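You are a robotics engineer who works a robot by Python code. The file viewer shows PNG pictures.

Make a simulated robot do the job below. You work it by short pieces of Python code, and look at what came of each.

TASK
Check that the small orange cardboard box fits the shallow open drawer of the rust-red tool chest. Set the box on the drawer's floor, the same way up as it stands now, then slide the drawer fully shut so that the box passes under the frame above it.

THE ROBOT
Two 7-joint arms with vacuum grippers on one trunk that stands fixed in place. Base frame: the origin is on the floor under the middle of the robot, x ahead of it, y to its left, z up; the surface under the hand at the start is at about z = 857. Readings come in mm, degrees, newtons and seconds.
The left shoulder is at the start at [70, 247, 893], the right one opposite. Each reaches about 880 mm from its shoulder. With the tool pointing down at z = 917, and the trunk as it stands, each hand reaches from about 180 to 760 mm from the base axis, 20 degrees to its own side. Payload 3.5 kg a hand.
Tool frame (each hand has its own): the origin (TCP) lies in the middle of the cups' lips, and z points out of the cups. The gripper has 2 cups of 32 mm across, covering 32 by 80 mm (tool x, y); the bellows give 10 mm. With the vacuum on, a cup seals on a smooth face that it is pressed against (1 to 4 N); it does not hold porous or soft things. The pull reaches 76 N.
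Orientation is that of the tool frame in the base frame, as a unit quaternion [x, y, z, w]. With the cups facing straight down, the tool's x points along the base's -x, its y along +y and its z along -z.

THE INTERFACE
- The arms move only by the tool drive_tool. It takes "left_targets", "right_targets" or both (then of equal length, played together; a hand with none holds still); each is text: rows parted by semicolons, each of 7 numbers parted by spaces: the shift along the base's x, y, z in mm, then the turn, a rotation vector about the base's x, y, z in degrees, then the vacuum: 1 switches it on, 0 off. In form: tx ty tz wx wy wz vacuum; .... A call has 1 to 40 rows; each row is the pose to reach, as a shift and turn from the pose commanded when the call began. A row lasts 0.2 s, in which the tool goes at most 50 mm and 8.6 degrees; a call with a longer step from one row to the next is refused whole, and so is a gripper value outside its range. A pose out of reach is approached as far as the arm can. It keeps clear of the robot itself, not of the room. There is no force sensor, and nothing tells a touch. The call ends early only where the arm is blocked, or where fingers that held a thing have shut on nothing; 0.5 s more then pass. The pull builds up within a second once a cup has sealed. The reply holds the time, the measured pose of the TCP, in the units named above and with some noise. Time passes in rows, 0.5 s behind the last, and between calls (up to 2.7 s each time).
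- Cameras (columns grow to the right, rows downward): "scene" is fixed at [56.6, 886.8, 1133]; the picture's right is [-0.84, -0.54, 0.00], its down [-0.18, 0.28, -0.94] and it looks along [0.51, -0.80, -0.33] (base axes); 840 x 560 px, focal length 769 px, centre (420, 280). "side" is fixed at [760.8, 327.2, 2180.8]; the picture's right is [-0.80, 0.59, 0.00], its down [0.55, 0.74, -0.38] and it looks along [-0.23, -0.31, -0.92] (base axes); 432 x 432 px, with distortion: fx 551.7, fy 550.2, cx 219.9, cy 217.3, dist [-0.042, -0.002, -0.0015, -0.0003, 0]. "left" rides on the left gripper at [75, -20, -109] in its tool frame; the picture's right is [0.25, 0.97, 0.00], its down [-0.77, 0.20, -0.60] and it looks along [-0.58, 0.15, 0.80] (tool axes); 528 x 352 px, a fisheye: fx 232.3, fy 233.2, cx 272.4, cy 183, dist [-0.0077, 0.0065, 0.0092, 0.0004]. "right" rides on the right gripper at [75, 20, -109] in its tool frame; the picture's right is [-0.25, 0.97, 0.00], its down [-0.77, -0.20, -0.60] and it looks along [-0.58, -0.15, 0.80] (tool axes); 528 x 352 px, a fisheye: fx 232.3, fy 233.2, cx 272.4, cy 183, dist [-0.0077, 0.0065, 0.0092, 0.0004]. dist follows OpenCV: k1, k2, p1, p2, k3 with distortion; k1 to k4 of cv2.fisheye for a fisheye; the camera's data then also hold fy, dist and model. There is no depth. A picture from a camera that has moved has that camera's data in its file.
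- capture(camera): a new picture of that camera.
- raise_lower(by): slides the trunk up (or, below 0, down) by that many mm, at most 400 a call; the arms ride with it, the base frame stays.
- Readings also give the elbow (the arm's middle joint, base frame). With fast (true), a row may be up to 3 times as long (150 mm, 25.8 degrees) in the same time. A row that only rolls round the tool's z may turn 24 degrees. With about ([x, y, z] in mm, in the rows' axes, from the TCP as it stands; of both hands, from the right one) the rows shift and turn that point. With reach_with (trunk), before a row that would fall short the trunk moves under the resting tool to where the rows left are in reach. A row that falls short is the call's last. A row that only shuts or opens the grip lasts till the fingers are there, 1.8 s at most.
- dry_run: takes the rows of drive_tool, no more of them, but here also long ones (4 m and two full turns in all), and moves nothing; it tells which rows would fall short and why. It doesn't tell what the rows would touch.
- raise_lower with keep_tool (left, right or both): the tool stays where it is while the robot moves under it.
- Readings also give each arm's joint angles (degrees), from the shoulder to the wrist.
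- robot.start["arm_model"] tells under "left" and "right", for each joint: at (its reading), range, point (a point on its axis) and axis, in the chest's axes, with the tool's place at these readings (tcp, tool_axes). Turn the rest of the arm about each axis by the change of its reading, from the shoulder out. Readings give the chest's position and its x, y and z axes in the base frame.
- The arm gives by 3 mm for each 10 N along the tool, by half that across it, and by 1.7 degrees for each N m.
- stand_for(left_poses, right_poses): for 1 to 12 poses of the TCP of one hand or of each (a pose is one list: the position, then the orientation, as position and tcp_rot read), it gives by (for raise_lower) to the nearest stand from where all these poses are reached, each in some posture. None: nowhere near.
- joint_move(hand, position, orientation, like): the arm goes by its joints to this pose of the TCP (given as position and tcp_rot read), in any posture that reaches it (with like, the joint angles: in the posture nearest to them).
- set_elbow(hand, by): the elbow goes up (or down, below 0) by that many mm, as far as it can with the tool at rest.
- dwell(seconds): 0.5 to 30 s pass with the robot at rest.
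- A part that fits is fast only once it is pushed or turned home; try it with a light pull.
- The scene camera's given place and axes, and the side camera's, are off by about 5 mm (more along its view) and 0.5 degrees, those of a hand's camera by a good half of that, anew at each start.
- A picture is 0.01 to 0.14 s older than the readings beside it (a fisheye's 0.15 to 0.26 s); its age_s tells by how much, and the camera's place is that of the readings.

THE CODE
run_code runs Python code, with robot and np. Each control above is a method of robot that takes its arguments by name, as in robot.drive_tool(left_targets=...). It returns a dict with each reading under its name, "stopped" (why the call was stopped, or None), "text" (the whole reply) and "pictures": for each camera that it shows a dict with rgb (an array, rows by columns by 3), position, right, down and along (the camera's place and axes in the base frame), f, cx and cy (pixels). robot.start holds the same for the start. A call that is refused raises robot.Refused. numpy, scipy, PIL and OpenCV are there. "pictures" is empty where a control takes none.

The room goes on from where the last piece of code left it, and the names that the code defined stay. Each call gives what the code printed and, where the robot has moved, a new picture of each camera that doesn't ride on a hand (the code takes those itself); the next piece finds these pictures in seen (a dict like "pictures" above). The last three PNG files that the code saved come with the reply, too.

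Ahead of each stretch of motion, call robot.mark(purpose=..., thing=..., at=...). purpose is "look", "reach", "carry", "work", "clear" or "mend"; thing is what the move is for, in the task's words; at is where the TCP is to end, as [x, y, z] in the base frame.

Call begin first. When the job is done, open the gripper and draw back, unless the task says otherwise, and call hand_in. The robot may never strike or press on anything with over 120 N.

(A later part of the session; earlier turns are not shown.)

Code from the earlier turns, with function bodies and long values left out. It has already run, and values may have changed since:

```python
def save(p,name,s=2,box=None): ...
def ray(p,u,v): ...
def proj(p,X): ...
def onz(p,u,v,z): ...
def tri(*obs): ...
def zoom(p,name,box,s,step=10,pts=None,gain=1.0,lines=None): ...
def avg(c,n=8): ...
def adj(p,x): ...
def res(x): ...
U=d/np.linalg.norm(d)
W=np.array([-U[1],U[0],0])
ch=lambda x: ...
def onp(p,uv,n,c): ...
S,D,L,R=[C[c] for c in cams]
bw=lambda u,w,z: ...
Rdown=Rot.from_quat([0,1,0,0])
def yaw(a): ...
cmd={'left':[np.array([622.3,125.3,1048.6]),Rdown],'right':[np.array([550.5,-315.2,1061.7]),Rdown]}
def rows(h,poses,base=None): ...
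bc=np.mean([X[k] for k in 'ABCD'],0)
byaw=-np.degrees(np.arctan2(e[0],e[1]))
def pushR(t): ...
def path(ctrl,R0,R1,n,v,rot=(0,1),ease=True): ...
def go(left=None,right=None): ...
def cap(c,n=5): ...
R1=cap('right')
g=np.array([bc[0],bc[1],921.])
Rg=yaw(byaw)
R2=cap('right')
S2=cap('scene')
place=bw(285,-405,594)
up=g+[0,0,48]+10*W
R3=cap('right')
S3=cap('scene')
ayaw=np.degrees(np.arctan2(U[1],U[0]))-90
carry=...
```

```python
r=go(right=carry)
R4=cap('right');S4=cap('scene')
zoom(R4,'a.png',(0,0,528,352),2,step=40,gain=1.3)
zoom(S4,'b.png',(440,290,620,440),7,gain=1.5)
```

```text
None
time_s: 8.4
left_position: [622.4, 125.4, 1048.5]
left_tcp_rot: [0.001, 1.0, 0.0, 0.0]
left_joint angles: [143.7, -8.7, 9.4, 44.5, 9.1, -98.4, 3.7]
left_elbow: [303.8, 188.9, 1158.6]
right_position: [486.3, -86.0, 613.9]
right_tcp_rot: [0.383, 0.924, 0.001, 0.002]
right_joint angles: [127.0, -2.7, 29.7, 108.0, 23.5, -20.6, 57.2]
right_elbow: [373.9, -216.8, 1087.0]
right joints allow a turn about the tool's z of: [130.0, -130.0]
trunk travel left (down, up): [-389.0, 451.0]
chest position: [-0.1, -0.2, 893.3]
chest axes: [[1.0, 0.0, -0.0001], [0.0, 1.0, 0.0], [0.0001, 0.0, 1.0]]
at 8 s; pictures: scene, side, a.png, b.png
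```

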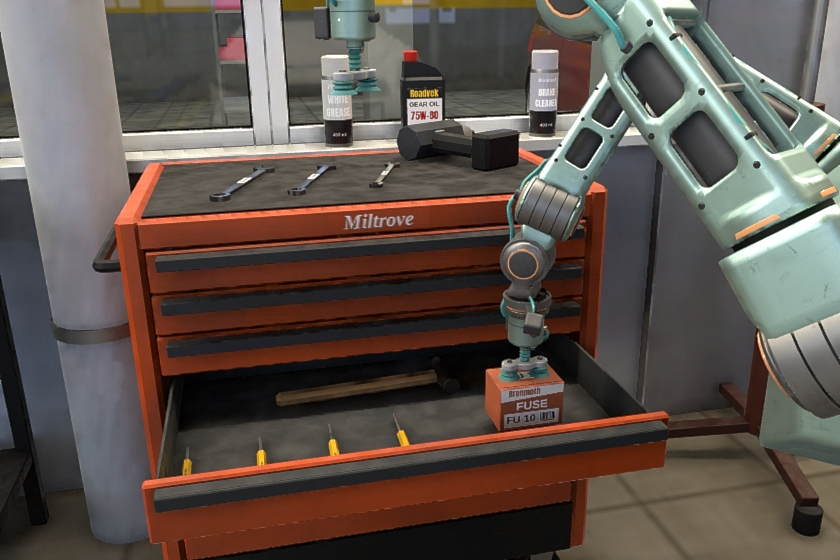

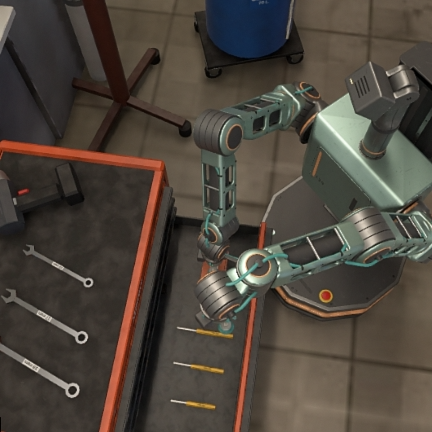

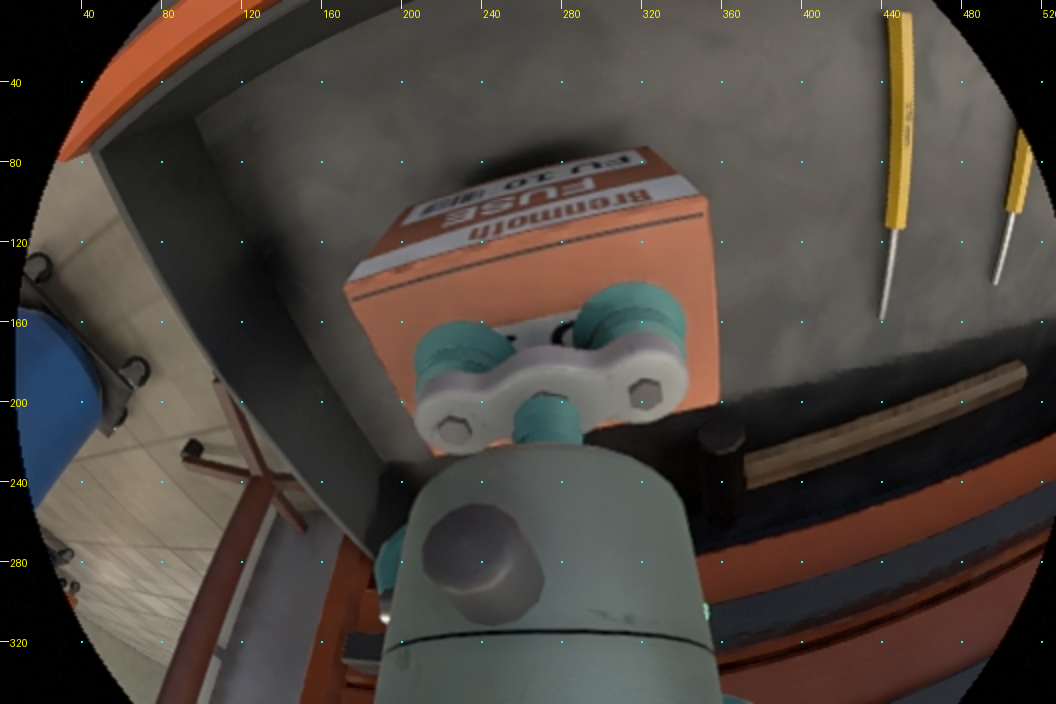

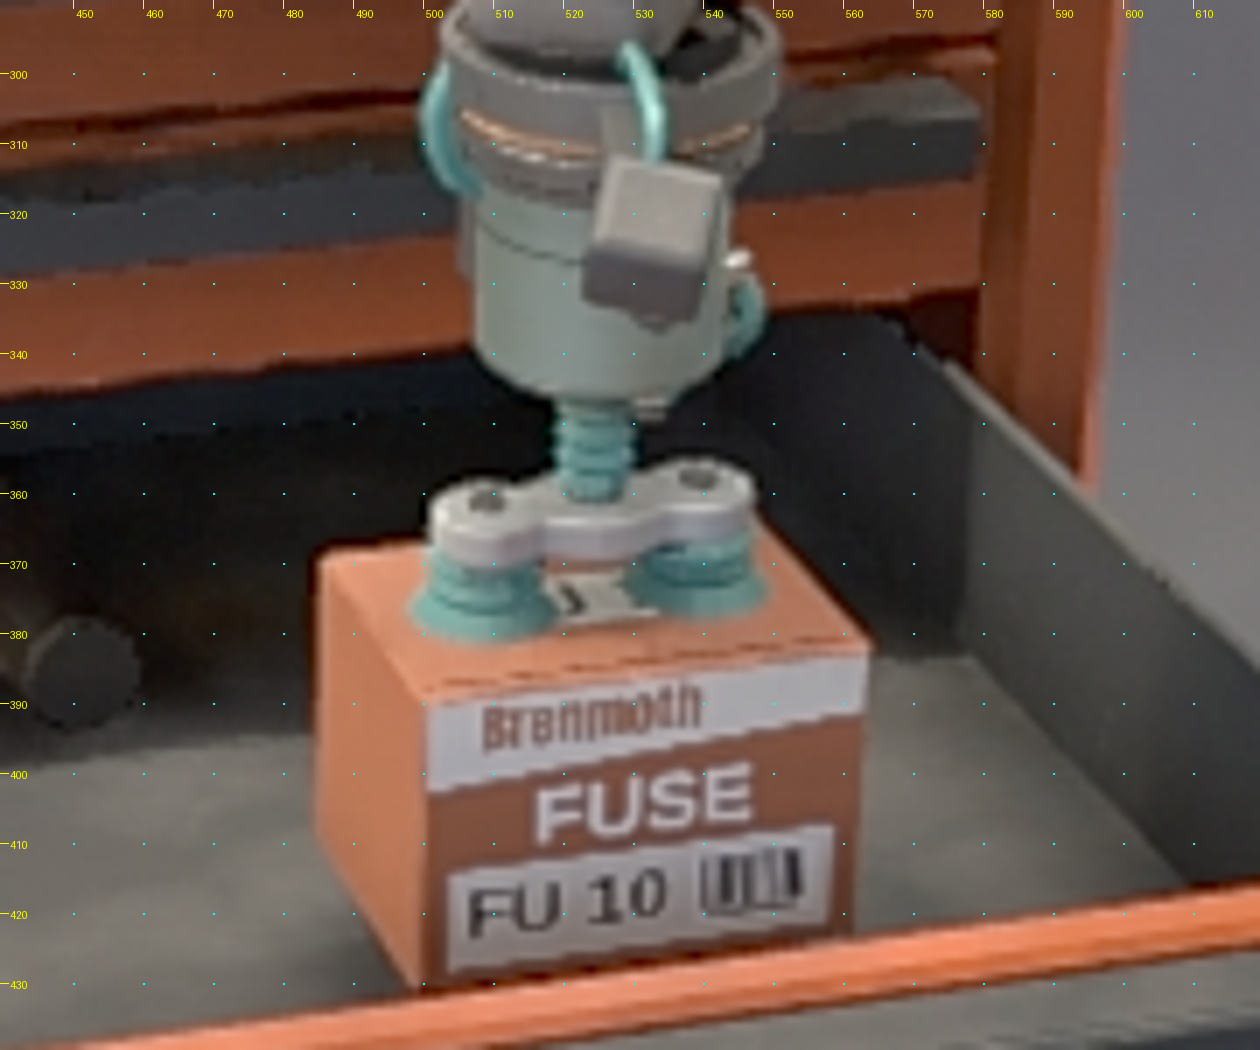

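```python
print(tri((S,392.7,412.7),(L,215.5,66),(R4,440.3,158.3)),tri((S,328.3,423.3),(L,238.8,95),(R4,497.3,141.5)))
print('corner',ch(onp(R4,(96.5,58.5),U,133.7)))
# plane through scene camera and the frame's lower edge
o,d1=ray(S,579,330.5);_,d2=ray(S,161,375.5);n=np.cross(d1,d2);n/=np.linalg.norm(n)
for uv in [(350,275),(450,249),(525,217)]: print('frame',ch(onp(R4,uv,W,-563)),ch(onp(R4,uv,n,n@o)))
for uv in [(579,330.5),(400,350),(161,375.5)]: print(ch(onp(S,uv,W,-563)))
zoom(R4,'a.png',(330,150,528,352),5,gain=2.2)
zoom(R4,'b.png',(120,200,220,352),7,gain=2.2)
```

```text
(array([677.5, -16.5, 531.7]), [array([0.3, 0.8]), array([-0.1, -0.1]), array([0.9, 0.9])]) (array([746.1,  61.7, 531.5]), [array([0.3, 0.4]), array([-0.1,  0.1]), array([0.4, 0.2])])
corner [ 133.7 -288.8  517.4]
frame [ 331.  -563.   602.6] [ 318.9 -466.1  653.4]
frame [ 456.5 -563.   606.6] [ 436.5 -533.   621.8]
frame [ 601.6 -563.   605.9] [ 560.  -531.   622.3]
[ 122.1 -563.   609. ]
[ 440.6 -563.   607.4]
[ 820.2 -563.   606.4]
at 8 s; pictures: a.png, b.png
```

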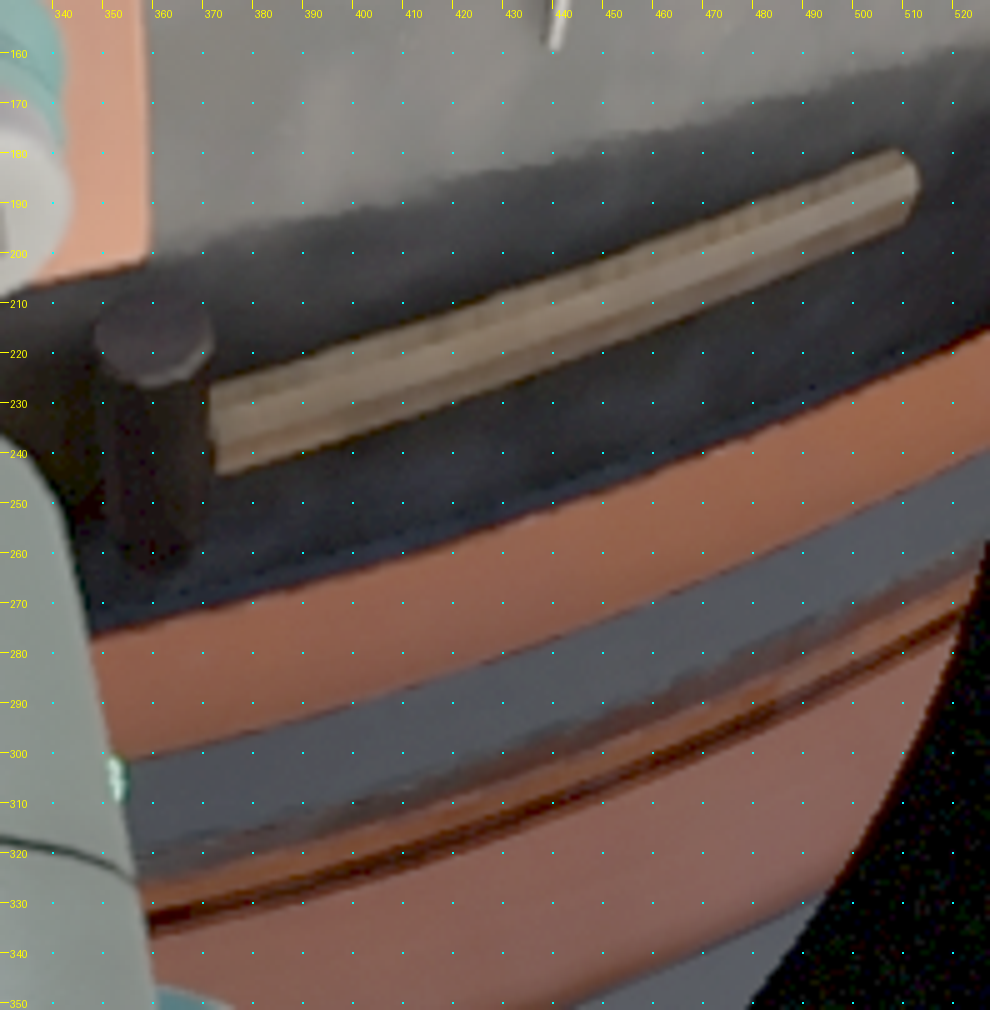

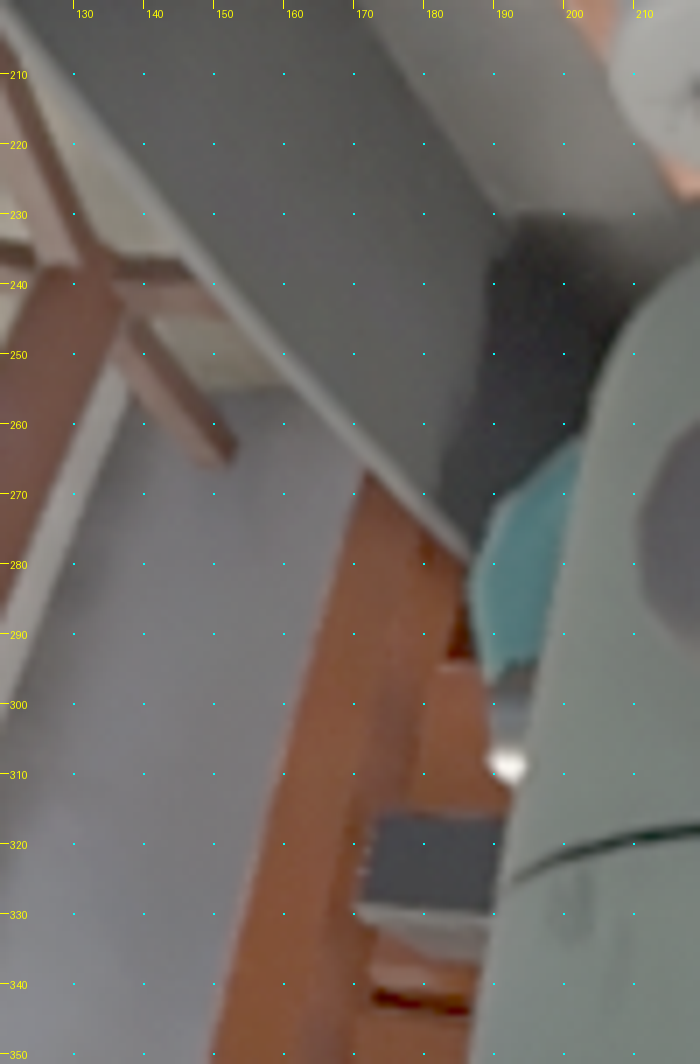

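```python
pl=bw(285,-405,587);Ra=yaw(ayaw)
robot.mark(purpose='carry',thing='small orange cardboard box',at=pl.tolist())
r=go(right=[(pl+[0,0,dz],Ra,1) for dz in (17,8,3,0)])
R5=cap('right');S5=cap('scene')
zoom(R5,'a.png',(130,60,420,300),4,step=20)
zoom(S5,'b.png',(440,290,620,440),7,gain=1.5)
print(R5['position']-R4['position'])
```

```text
None
time_s: 9.5
left_position: [622.5, 125.9, 1047.9]
left_tcp_rot: [0.001, 1.0, 0.0, 0.0]
left_joint angles: [143.7, -8.7, 9.4, 44.6, 9.1, -98.4, 3.7]
left_elbow: [303.8, 188.9, 1158.6]
right_position: [486.4, -85.6, 591.4]
right_tcp_rot: [0.383, 0.924, 0.001, 0.001]
right_joint angles: [123.7, -3.4, 28.8, 106.6, 23.0, -18.5, 56.8]
right_elbow: [378.6, -209.5, 1065.9]
right joints allow a turn about the tool's z of: [130.0, -130.0]
trunk travel left (down, up): [-389.0, 451.0]
chest position: [0.0, -0.8, 892.7]
chest axes: [[1.0, -0.0001, 0.0007], [0.0001, 1.0, 0.0], [-0.0007, 0.0, 1.0]]
[ -0.69839963  -1.00128164 -23.30668551]
at 10 s; pictures: scene, side, a.png, b.png
```

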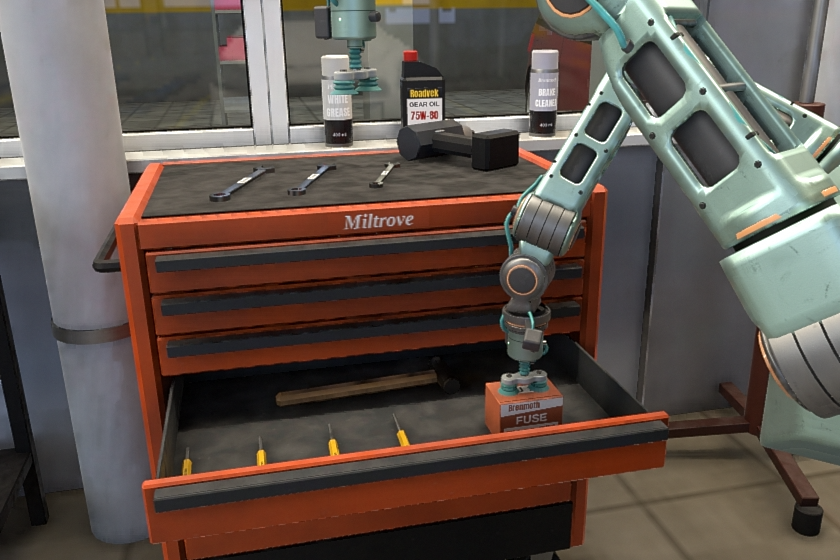

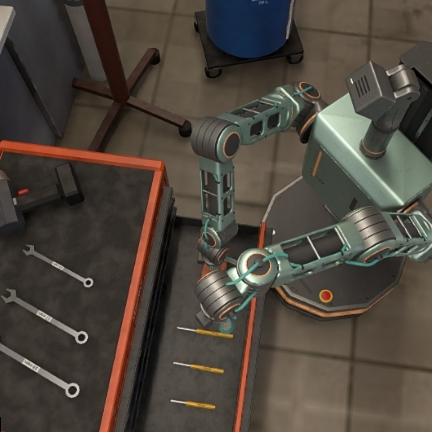

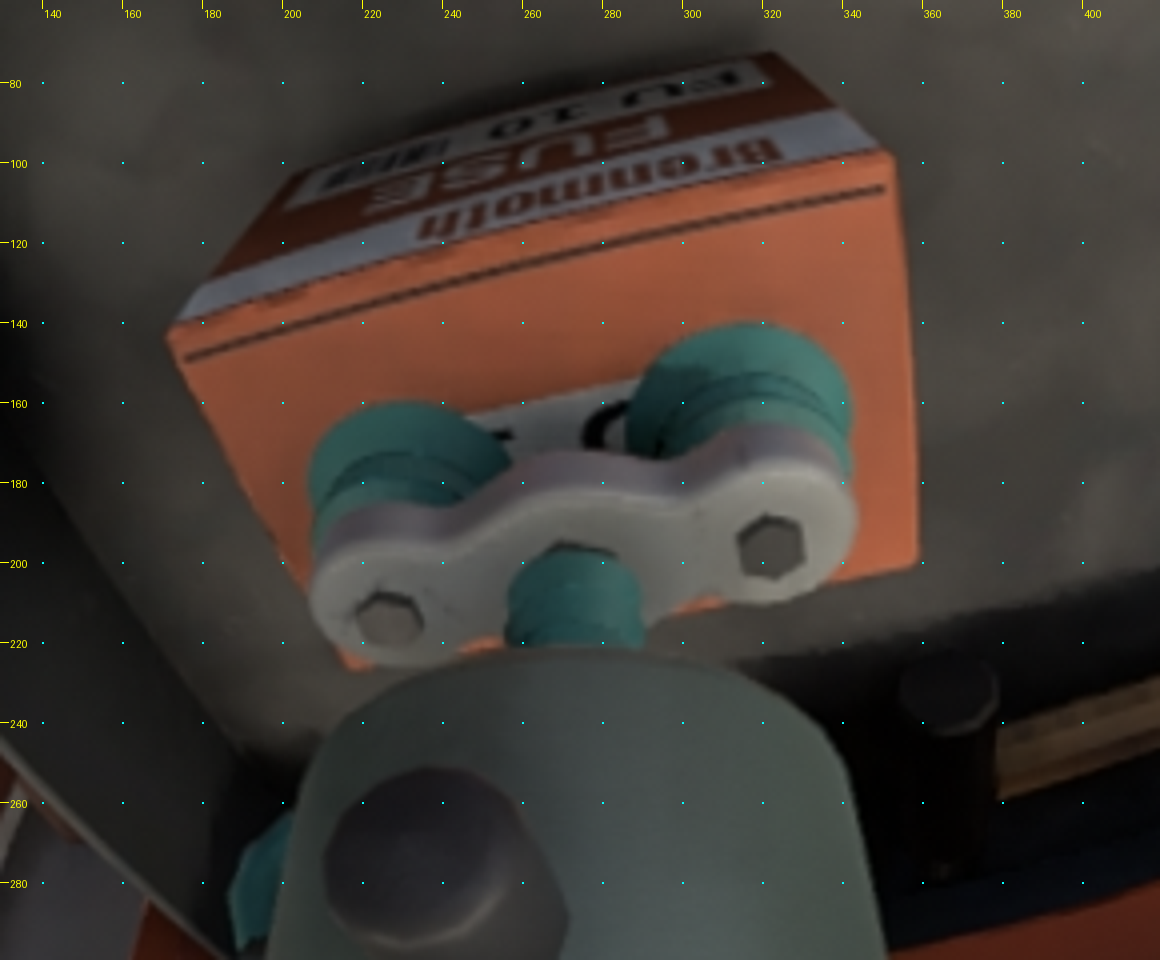

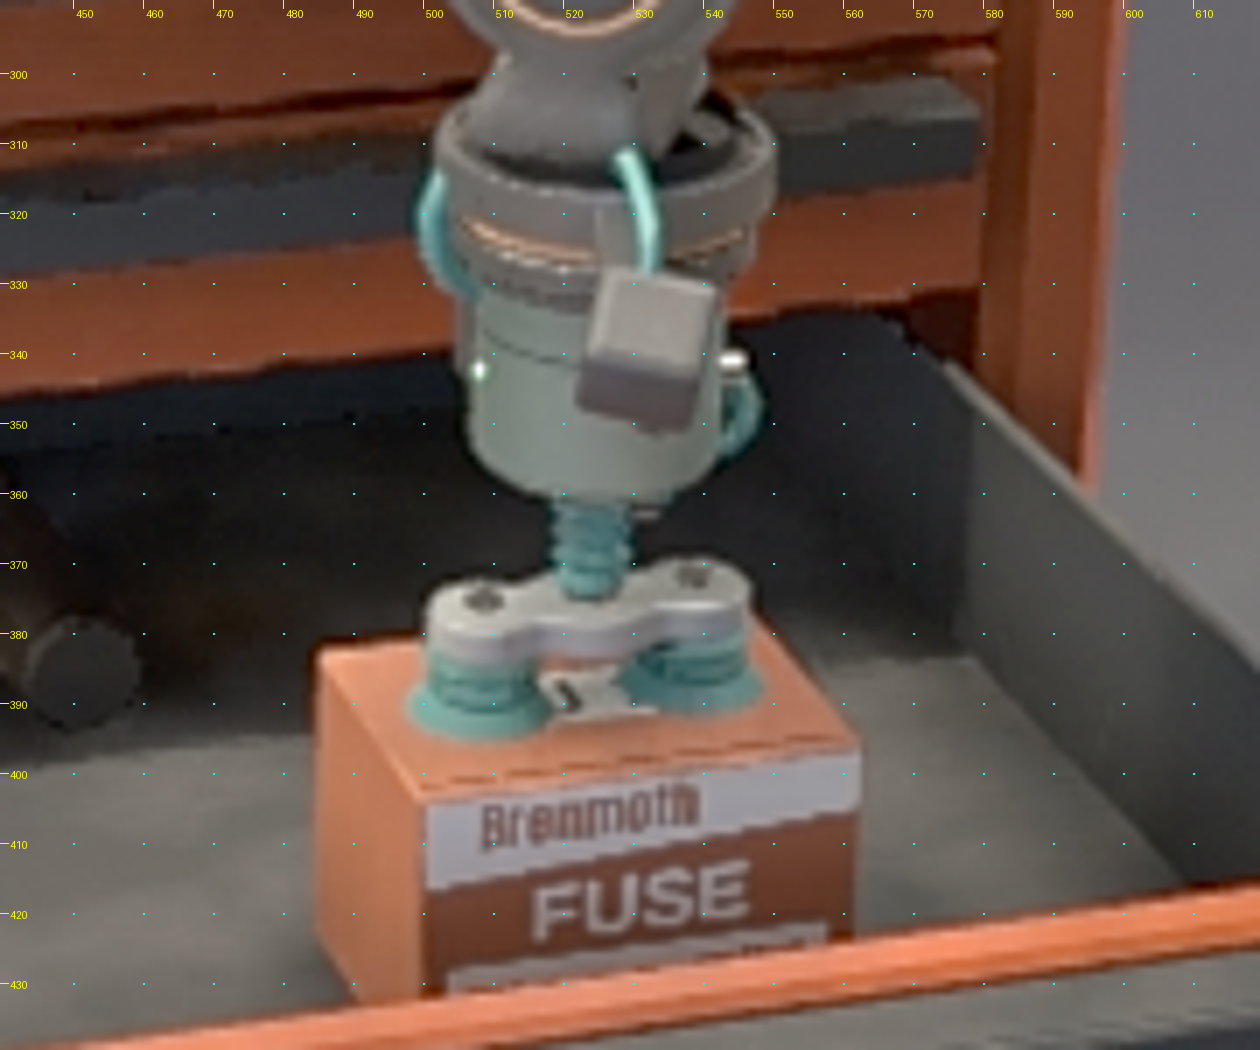

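```python
park=bw(200,-385,770)
robot.mark(purpose='clear',thing='small orange cardboard box',at=park.tolist())
seq=[(pl+[0,0,2],Ra,0),(pl+[0,0,3],Ra,0),(pl+[0,0,4],Ra,0),(pl+[0,0,6],Ra,0)]+path([pl+[0,0,6],pl+[0,0,110],park],Ra,Ra,8,0)
print(robot.dry_run(right_targets=rows('right',seq))['text'])
r=go(right=seq)
R6=cap('right');S6=cap('scene')
zoom(R6,'a.png',(0,0,528,352),2,step=40,gain=1.3)
zoom(S6,'b.png',(440,290,620,440),7,gain=1.5)
uP=469;zP=552;Rp=pushR(0)
print(ch(cmd['left'][0]))
reach=path([cmd['left'][0],bw(515,-300,880),bw(480,-200,680),bw(uP,-190,zP),bw(uP,-210,zP),bw(uP,-232,zP)],Rdown,Rp,18,0,rot=(0,.9))
for p,Rr,_ in reach: print(ch(p),ch(p-Rr.apply([0,0,135])))
push=path([reach[-1][0],bw(uP,-575,zP)],Rp,Rp,20,0)
print(robot.dry_run(left_targets=rows('left',reach+push))['text'])
```

```text
every row is in reach
None
time_s: 12.3
left_position: [622.8, 125.7, 1047.3]
left_tcp_rot: [0.001, 1.0, 0.0, 0.0]
left_joint angles: [143.7, -8.7, 9.4, 44.5, 9.1, -98.4, 3.7]
left_elbow: [303.8, 188.9, 1158.6]
right_position: [412.7, -132.5, 772.1]
right_tcp_rot: [0.383, 0.924, 0.001, 0.001]
right_joint angles: [154.2, 9.3, 33.9, 126.2, 25.8, -33.3, 58.6]
right_elbow: [248.6, -289.1, 1200.9]
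right joints allow a turn about the tool's z of: [110.0, -230.0]
trunk travel left (down, up): [-389.0, 451.0]
chest position: [1.1, -0.0, 891.6]
chest axes: [[1.0, 0.0, 0.0], [0.0, 1.0, 0.0001], [0.0, -0.0001, 1.0]]
[ 529.2 -350.6 1048.6]
[ 528.3 -347.3 1037.6] [ 526.4 -342.6 1172.5]
[ 526.3 -340.4 1015.7] [ 520.8 -326.5 1149.8]
[ 523.2 -329.8  982.9] [ 512.9 -301.8 1114.6]
[ 519.8 -318.7  950.3] [ 505.5 -276.8 1077.9]
[ 516.2 -307.2  917.9] [ 498.7 -251.7 1039.8]
[ 512.4 -295.1  885.8] [ 492.4 -226.7 1000.4]
[ 508.3 -282.6  853.8] [ 486.8 -202.   959.9]
[ 503.9 -269.8  822. ] [ 481.8 -177.8  918.2]
[ 499.3 -256.6  790.3] [ 477.5 -154.3  875.6]
[ 494.6 -243.4  758.7] [ 473.9 -132.   832.1]
[ 489.7 -230.4  727. ] [ 471.1 -111.3  787.7]
[ 484.9 -218.4  695. ] [469.2 -92.9 742.3]
[ 480.4 -208.   662.3] [468.5 -77.8 695.9]
[ 476.3 -200.   628.9] [468.9 -66.6 648.5]
[ 472.8 -195.7  594.8] [470.5 -60.9 600.4]
[ 469.8 -200.4  561.1] [469.8 -65.4 561.1]
[ 469.  -220.5  552.2] [469.  -85.5 552.2]
[ 469. -232.  552.] [469. -97. 552.]
every row is in reach
at 12 s; pictures: scene, side, a.png, b.png
```

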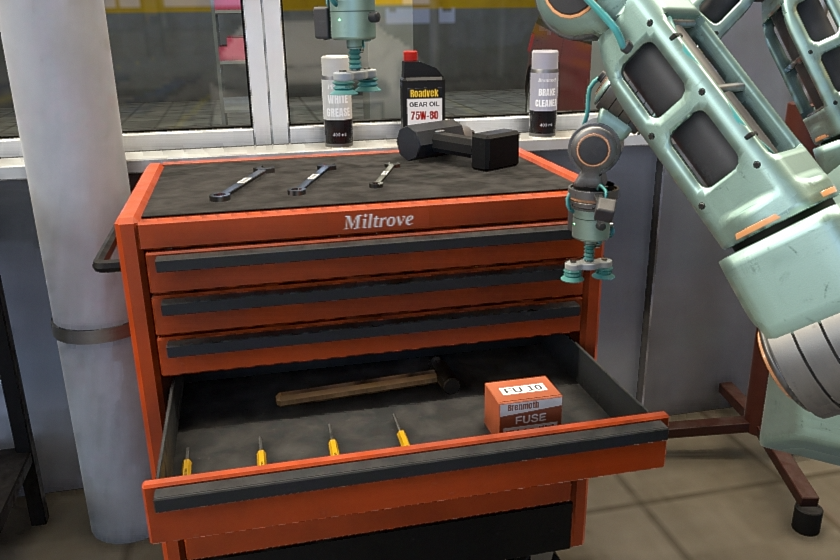

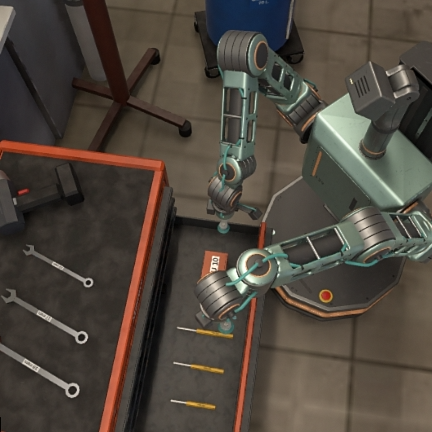

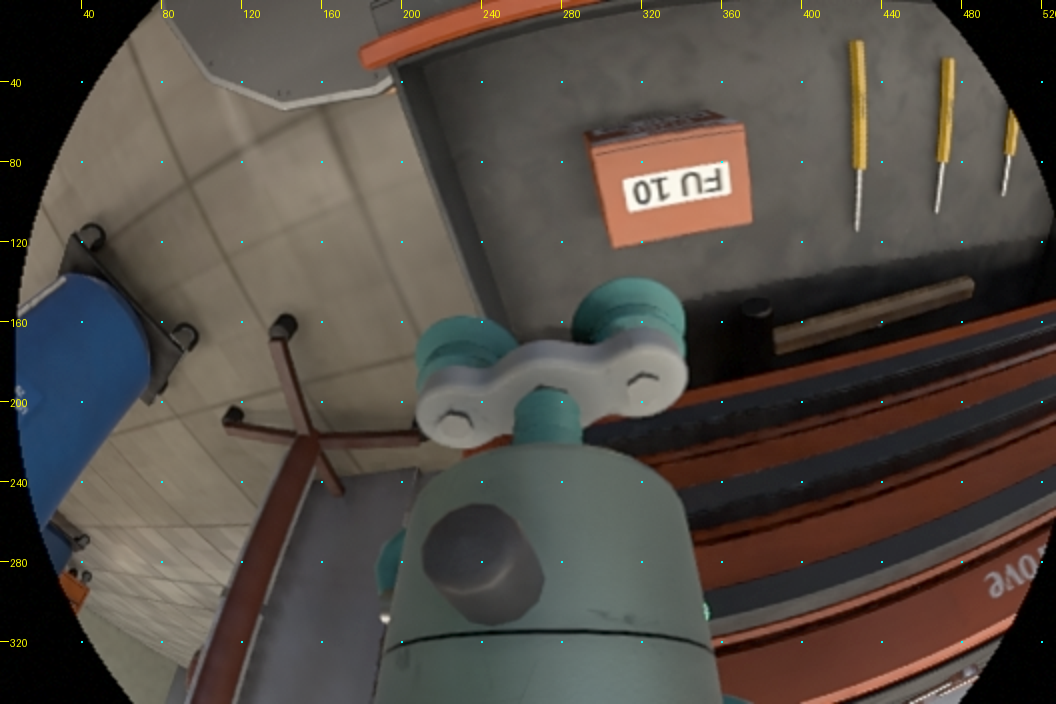

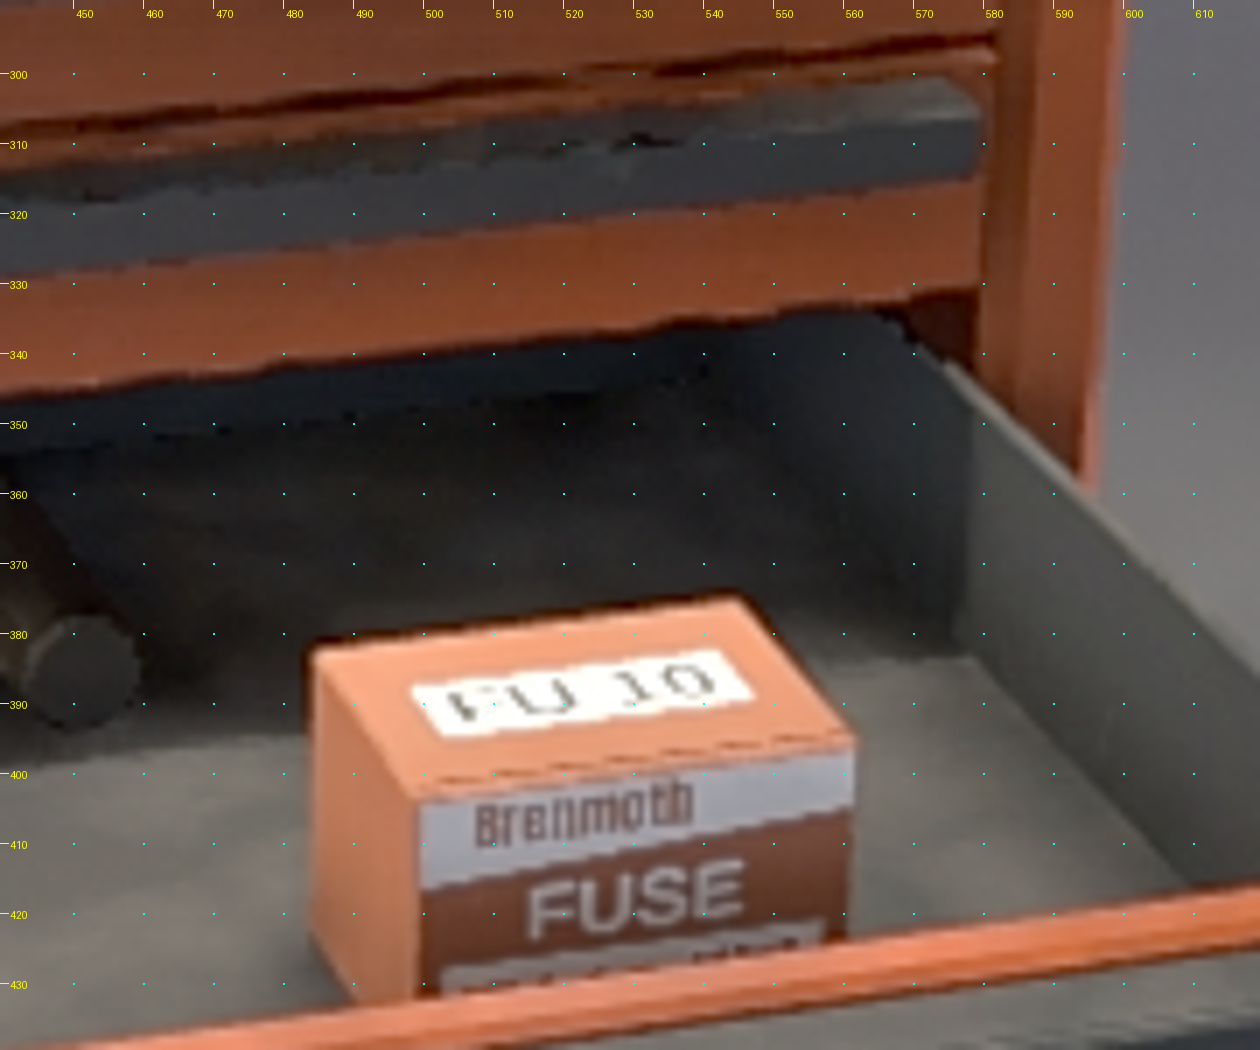

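```python
tops=[tri((S6,*a),(R6,*b)) for a,b in [((499,403),(371.5,61)),((562.3,395.3),(292.5,69.5)),((484,382.5),(375.5,110)),((545,375),(305.5,123))]]
for t in tops: print(ch(t[0]),t[1])
for uv in [(340,197),(440,174.5),(520,151.5)]: print('frame',ch(onp(R6,uv,n,n@o)))
assert max(t[0][2] for t in tops)<600
robot.mark(purpose='reach',thing='shallow open drawer',at=reach[-1][0].tolist())
r=go(left=reach)
print(ch(np.array(r['left_position'])),ch(np.array(r['left_elbow'])))
L7=cap('left');S7=cap('scene');D7=cap('side')
zoom(L7,'a.png',(0,0,528,352),2,step=40,gain=1.3)
zoom(D7,'b.png',(150,210,380,432),5,gain=1.3)
```

```text
[ 332.7 -372.3  595.6] [array([-0.8, -0.5]), array([-0.9, -0.5])]
[ 233.2 -367.7  596.8] [array([0.8, 0.1]), array([1. , 0.3])]
[ 333.5 -441.5  594.6] [array([-0.4, -0.3]), array([-0.4, -0.3])]
[ 233.2 -441.1  595.4] [array([-0.3, -0.2]), array([-0.3, -0.1])]
frame [ 267.8 -578.7  601.1]
frame [ 468.1 -584.1  597.9]
frame [ 716.  -578.5  599.5]
None
time_s: 16.4
left_position: [494.9, 169.1, 548.6]
left_tcp_rot: [0.269, 0.653, -0.269, 0.655]
left_joint angles: [68.6, 44.7, 35.0, 103.5, -70.3, 2.9, -117.8]
left_elbow: [309.0, 484.5, 774.6]
right_position: [412.9, -132.2, 771.7]
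right_tcp_rot: [0.384, 0.924, 0.001, 0.0]
right_joint angles: [154.0, 9.2, 33.8, 126.2, 25.7, -33.2, 58.6]
right_elbow: [249.8, -287.8, 1202.0]
left joints allow a turn about the tool's z of: [50.0, -300.0]
trunk travel left (down, up): [-389.0, 451.0]
chest position: [-0.0, 2.0, 893.2]
chest axes: [[1.0, 0.0001, -0.0001], [-0.0001, 1.0, -0.0001], [0.0001, 0.0001, 1.0]]
[ 469.9 -229.6  548.6] [560.9 125.  774.6]
at 16 s; pictures: scene, side, a.png, b.png
```

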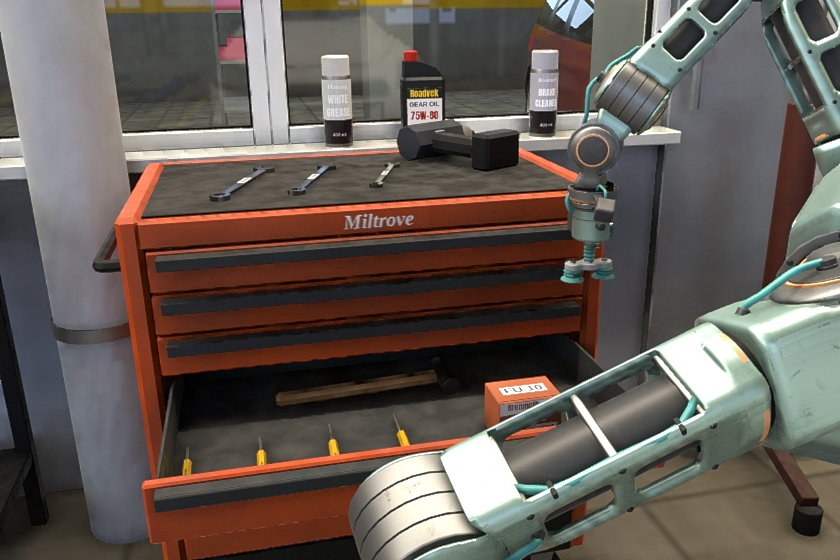

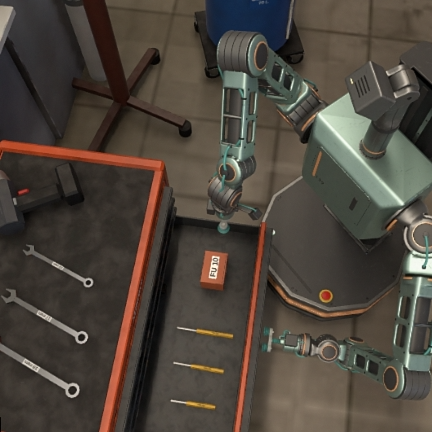

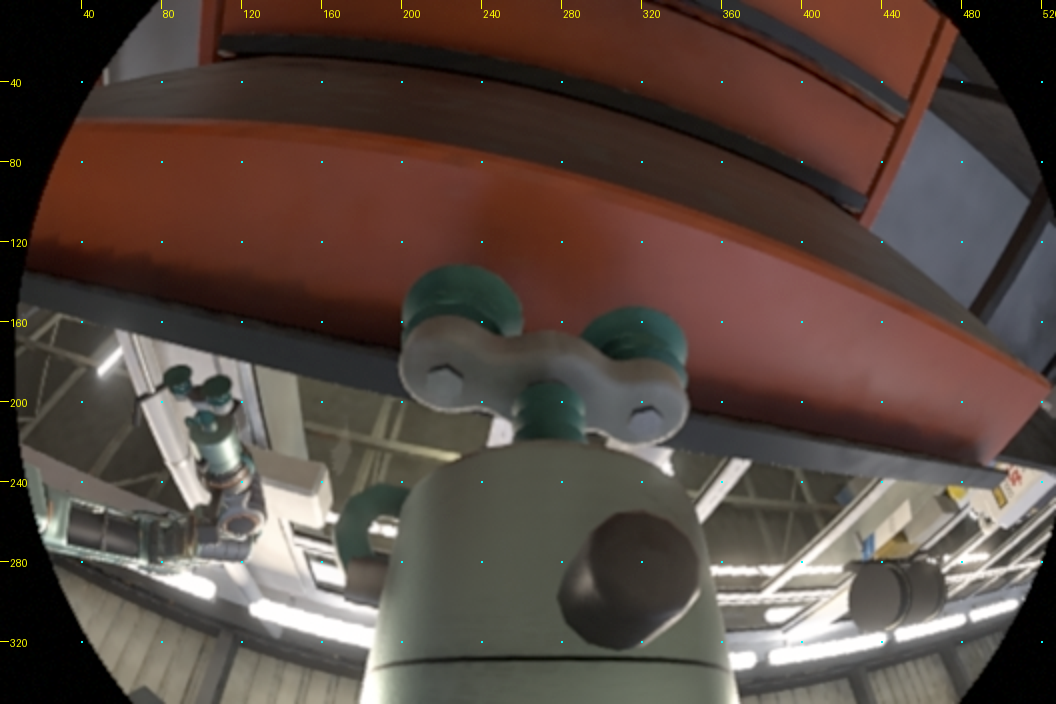

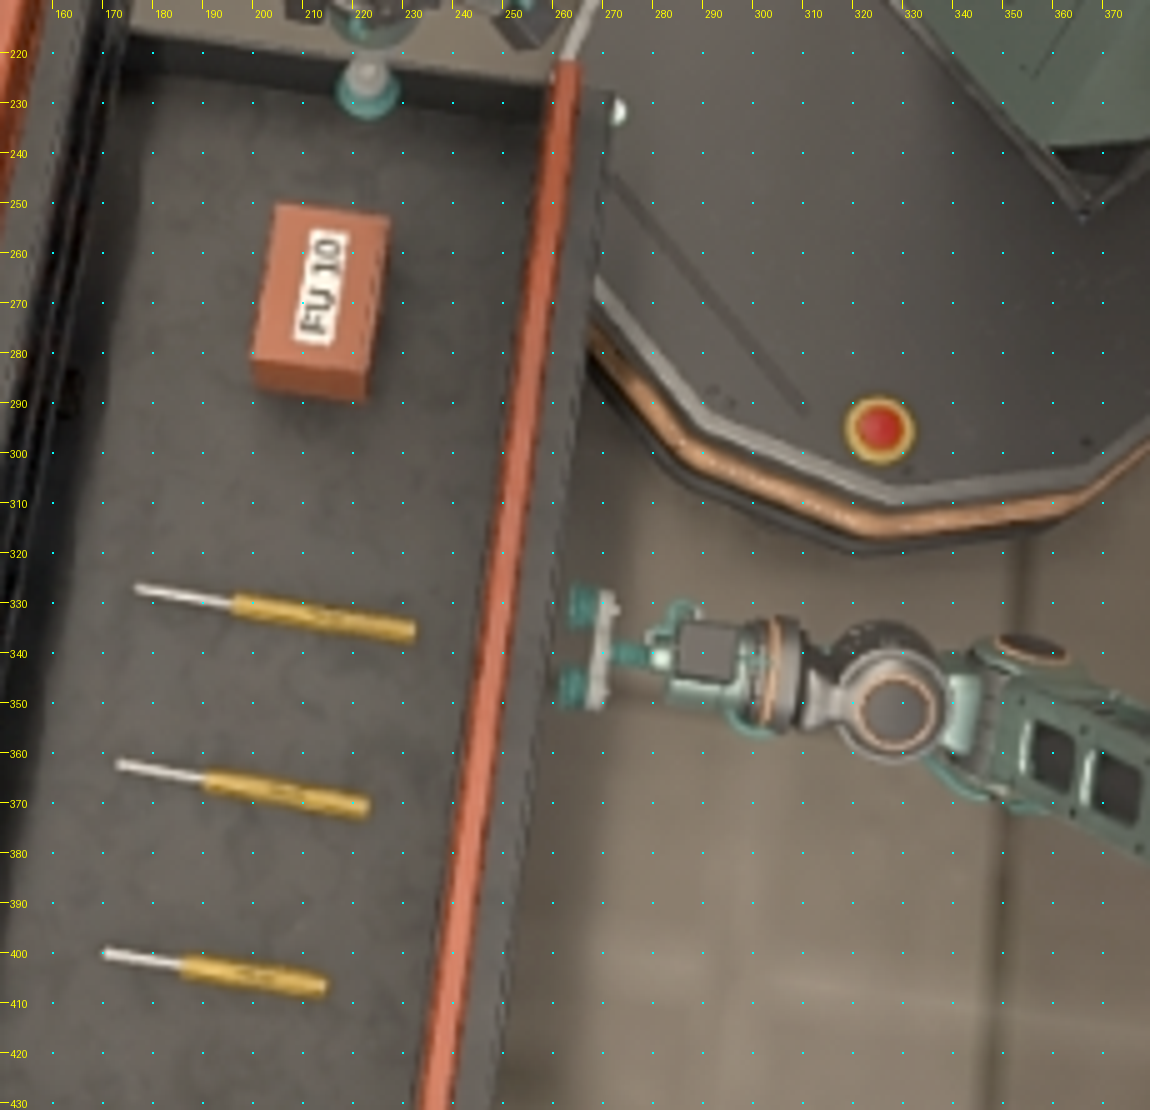

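```python
ws=[-244,-254,-262,-269,-278,-291,-307,-324,-341,-357,-371,-383,-394,-405,-415,-423,-428]
robot.mark(purpose='work',thing='shallow open drawer',at=bw(uP,-570,zP).tolist())
r=go(left=[(bw(uP,w,zP),Rp,0) for w in ws])
print(ch(np.array(r['left_position'])),ch(np.array(r['left_elbow'])))
L8=cap('left');S8=cap('scene');R8=cap('right');D8=cap('side')
zoom(L8,'a.png',(0,0,528,352),2,step=40,gain=1.3)
zoom(R8,'b.png',(0,0,528,352),2,step=40,gain=1.3)
zoom(S8,'c.png',(420,290,650,440),5,gain=1.5)
```

```text
None
time_s: 20.2
left_position: [633.7, 29.2, 550.1]
left_tcp_rot: [0.27, 0.653, -0.27, 0.654]
left_joint angles: [69.0, 22.8, 48.0, 77.8, -54.8, 12.8, -100.1]
left_elbow: [377.4, 364.3, 754.2]
right_position: [412.6, -133.0, 771.5]
right_tcp_rot: [0.384, 0.924, 0.001, 0.0]
right_joint angles: [154.1, 9.2, 33.9, 126.1, 25.7, -33.3, 58.6]
right_elbow: [249.8, -287.8, 1202.0]
left joints allow a turn about the tool's z of: [100.0, -320.0]
trunk travel left (down, up): [-389.0, 451.0]
chest position: [-0.5, 0.1, 891.9]
chest axes: [[1.0, 0.0001, 0.0], [-0.0001, 1.0, -0.0002], [0.0, 0.0002, 1.0]]
[ 469.4 -426.7  550.1] [524.5  -8.4 754.2]
at 20 s; pictures: scene, side, a.png, b.png, c.png
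```

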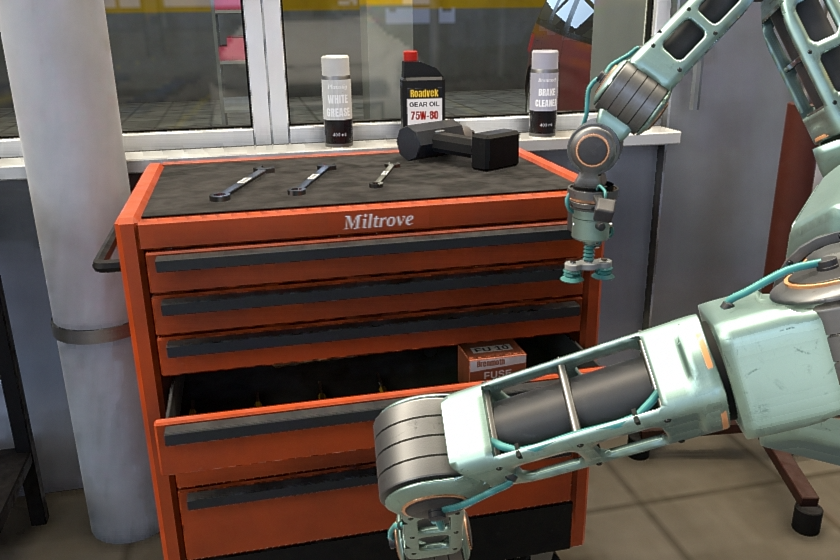

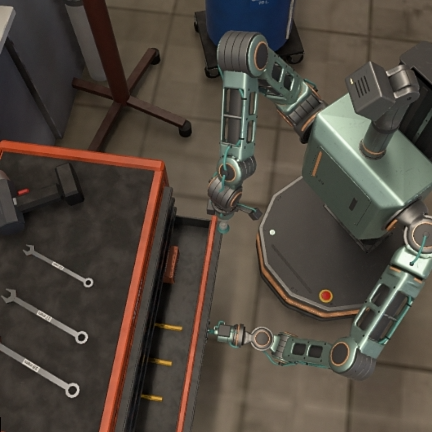

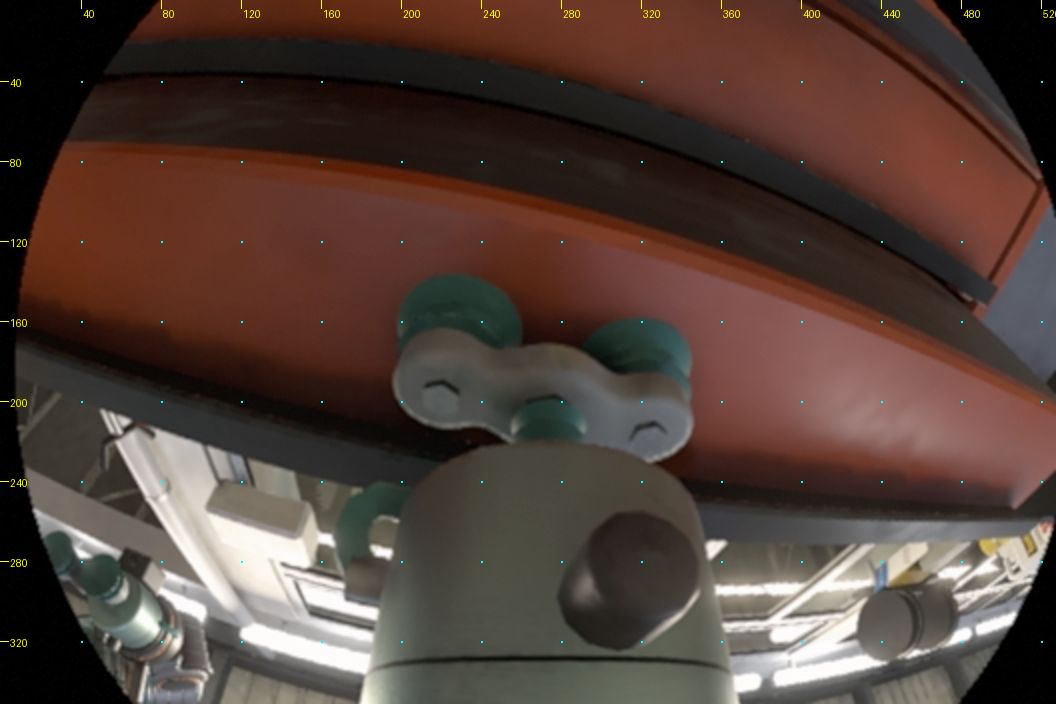

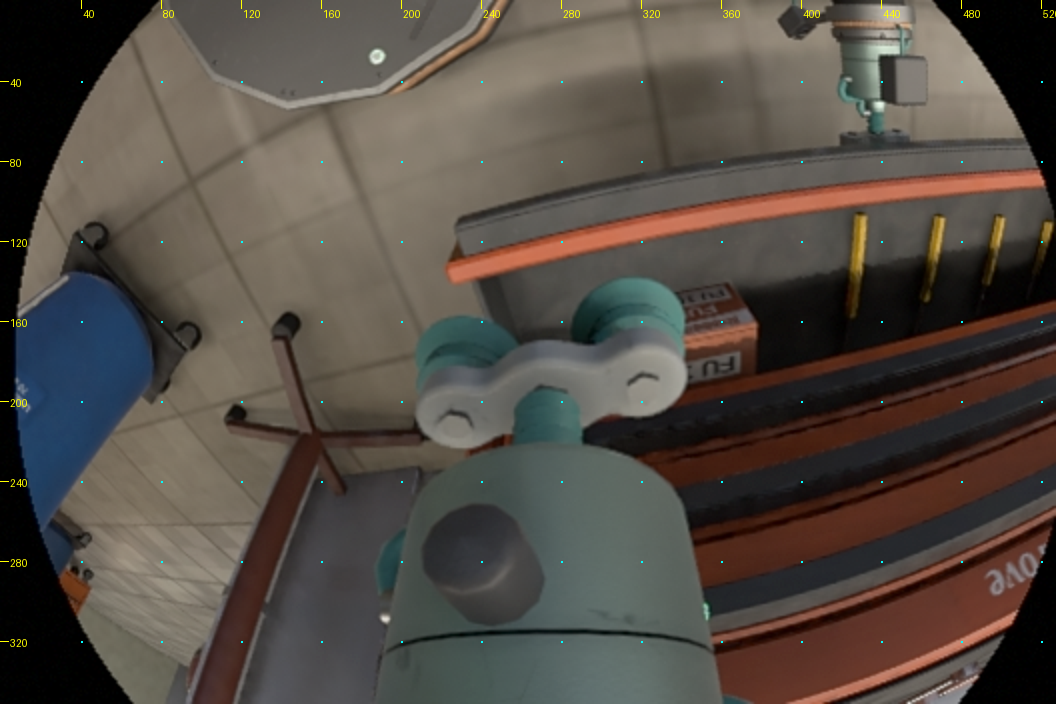

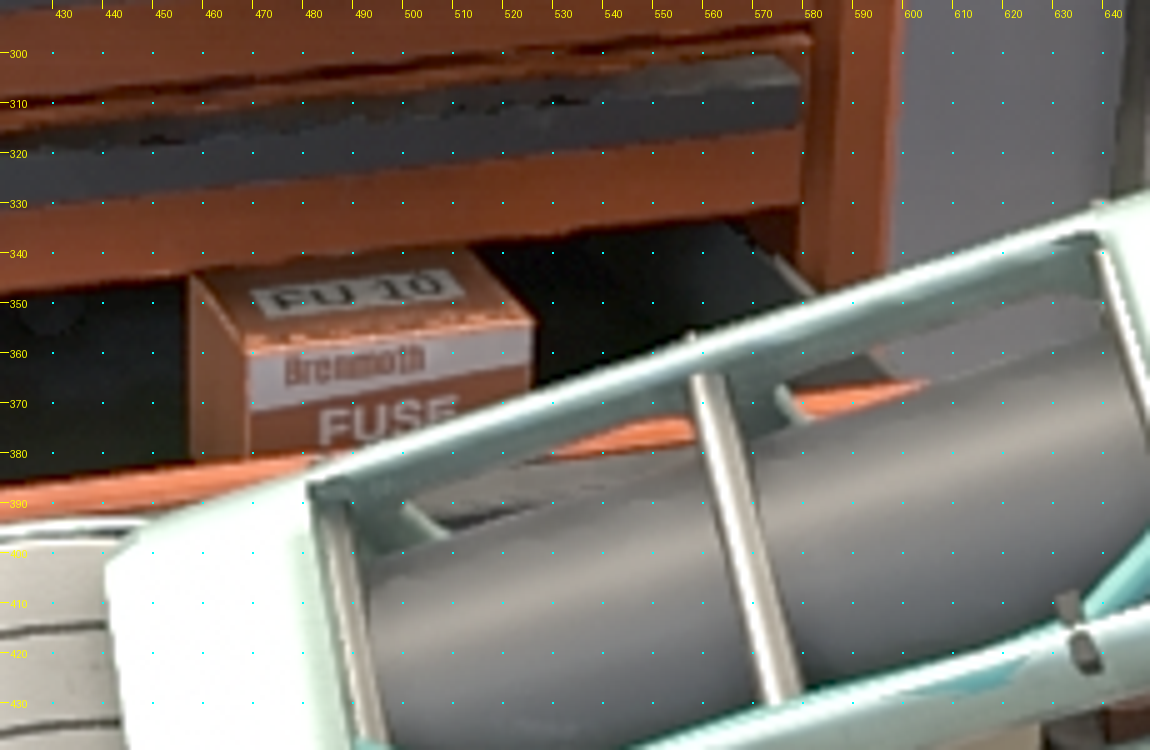

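```python
print('box A',ch(onz(S8,469,359,595.6)),ch(onz(R8,377.5,160.5,595.6)),'before',ch(onz(S6,499,403,595.6)),ch(onz(R6,371.5,61,595.6)))
print('punch',ch(onz(R8,429.5,106,532)),ch(onz(R6,427.5,20,532)))
print('front R',ch(onz(R8,224.5,140,603)),ch(onz(R6,182,33.5,603)))
print('h3 R corner',[(ch(t[0]),t[1]) for t in [tri((S,579.5,305.3),(R4,170,329),(D,176.3,207))]])
zoom(S8,'a.png',(130,280,280,520),5,gain=1.5)
zoom(D8,'b.png',(140,175,250,265),9,gain=1.8)
```

```text
box A [ 332.4 -525.7  595.6] [ 332.4 -521.9  595.6] before [ 332.1 -370.8  595.6] [ 333.9 -373.1  595.6]
punch [ 468.4 -473.7  532. ] [ 471.3 -324.3  532. ]
front R [ 121.8 -431.6  603. ] [ 119.9 -283.8  603. ]
h3 R corner [(array([ 135.4, -540.6,  662.3]), [array([-0.5,  1.9]), array([-1.8,  2.4]), array([-0.4,  0.1])])]
at 20 s; pictures: a.png, b.png
```

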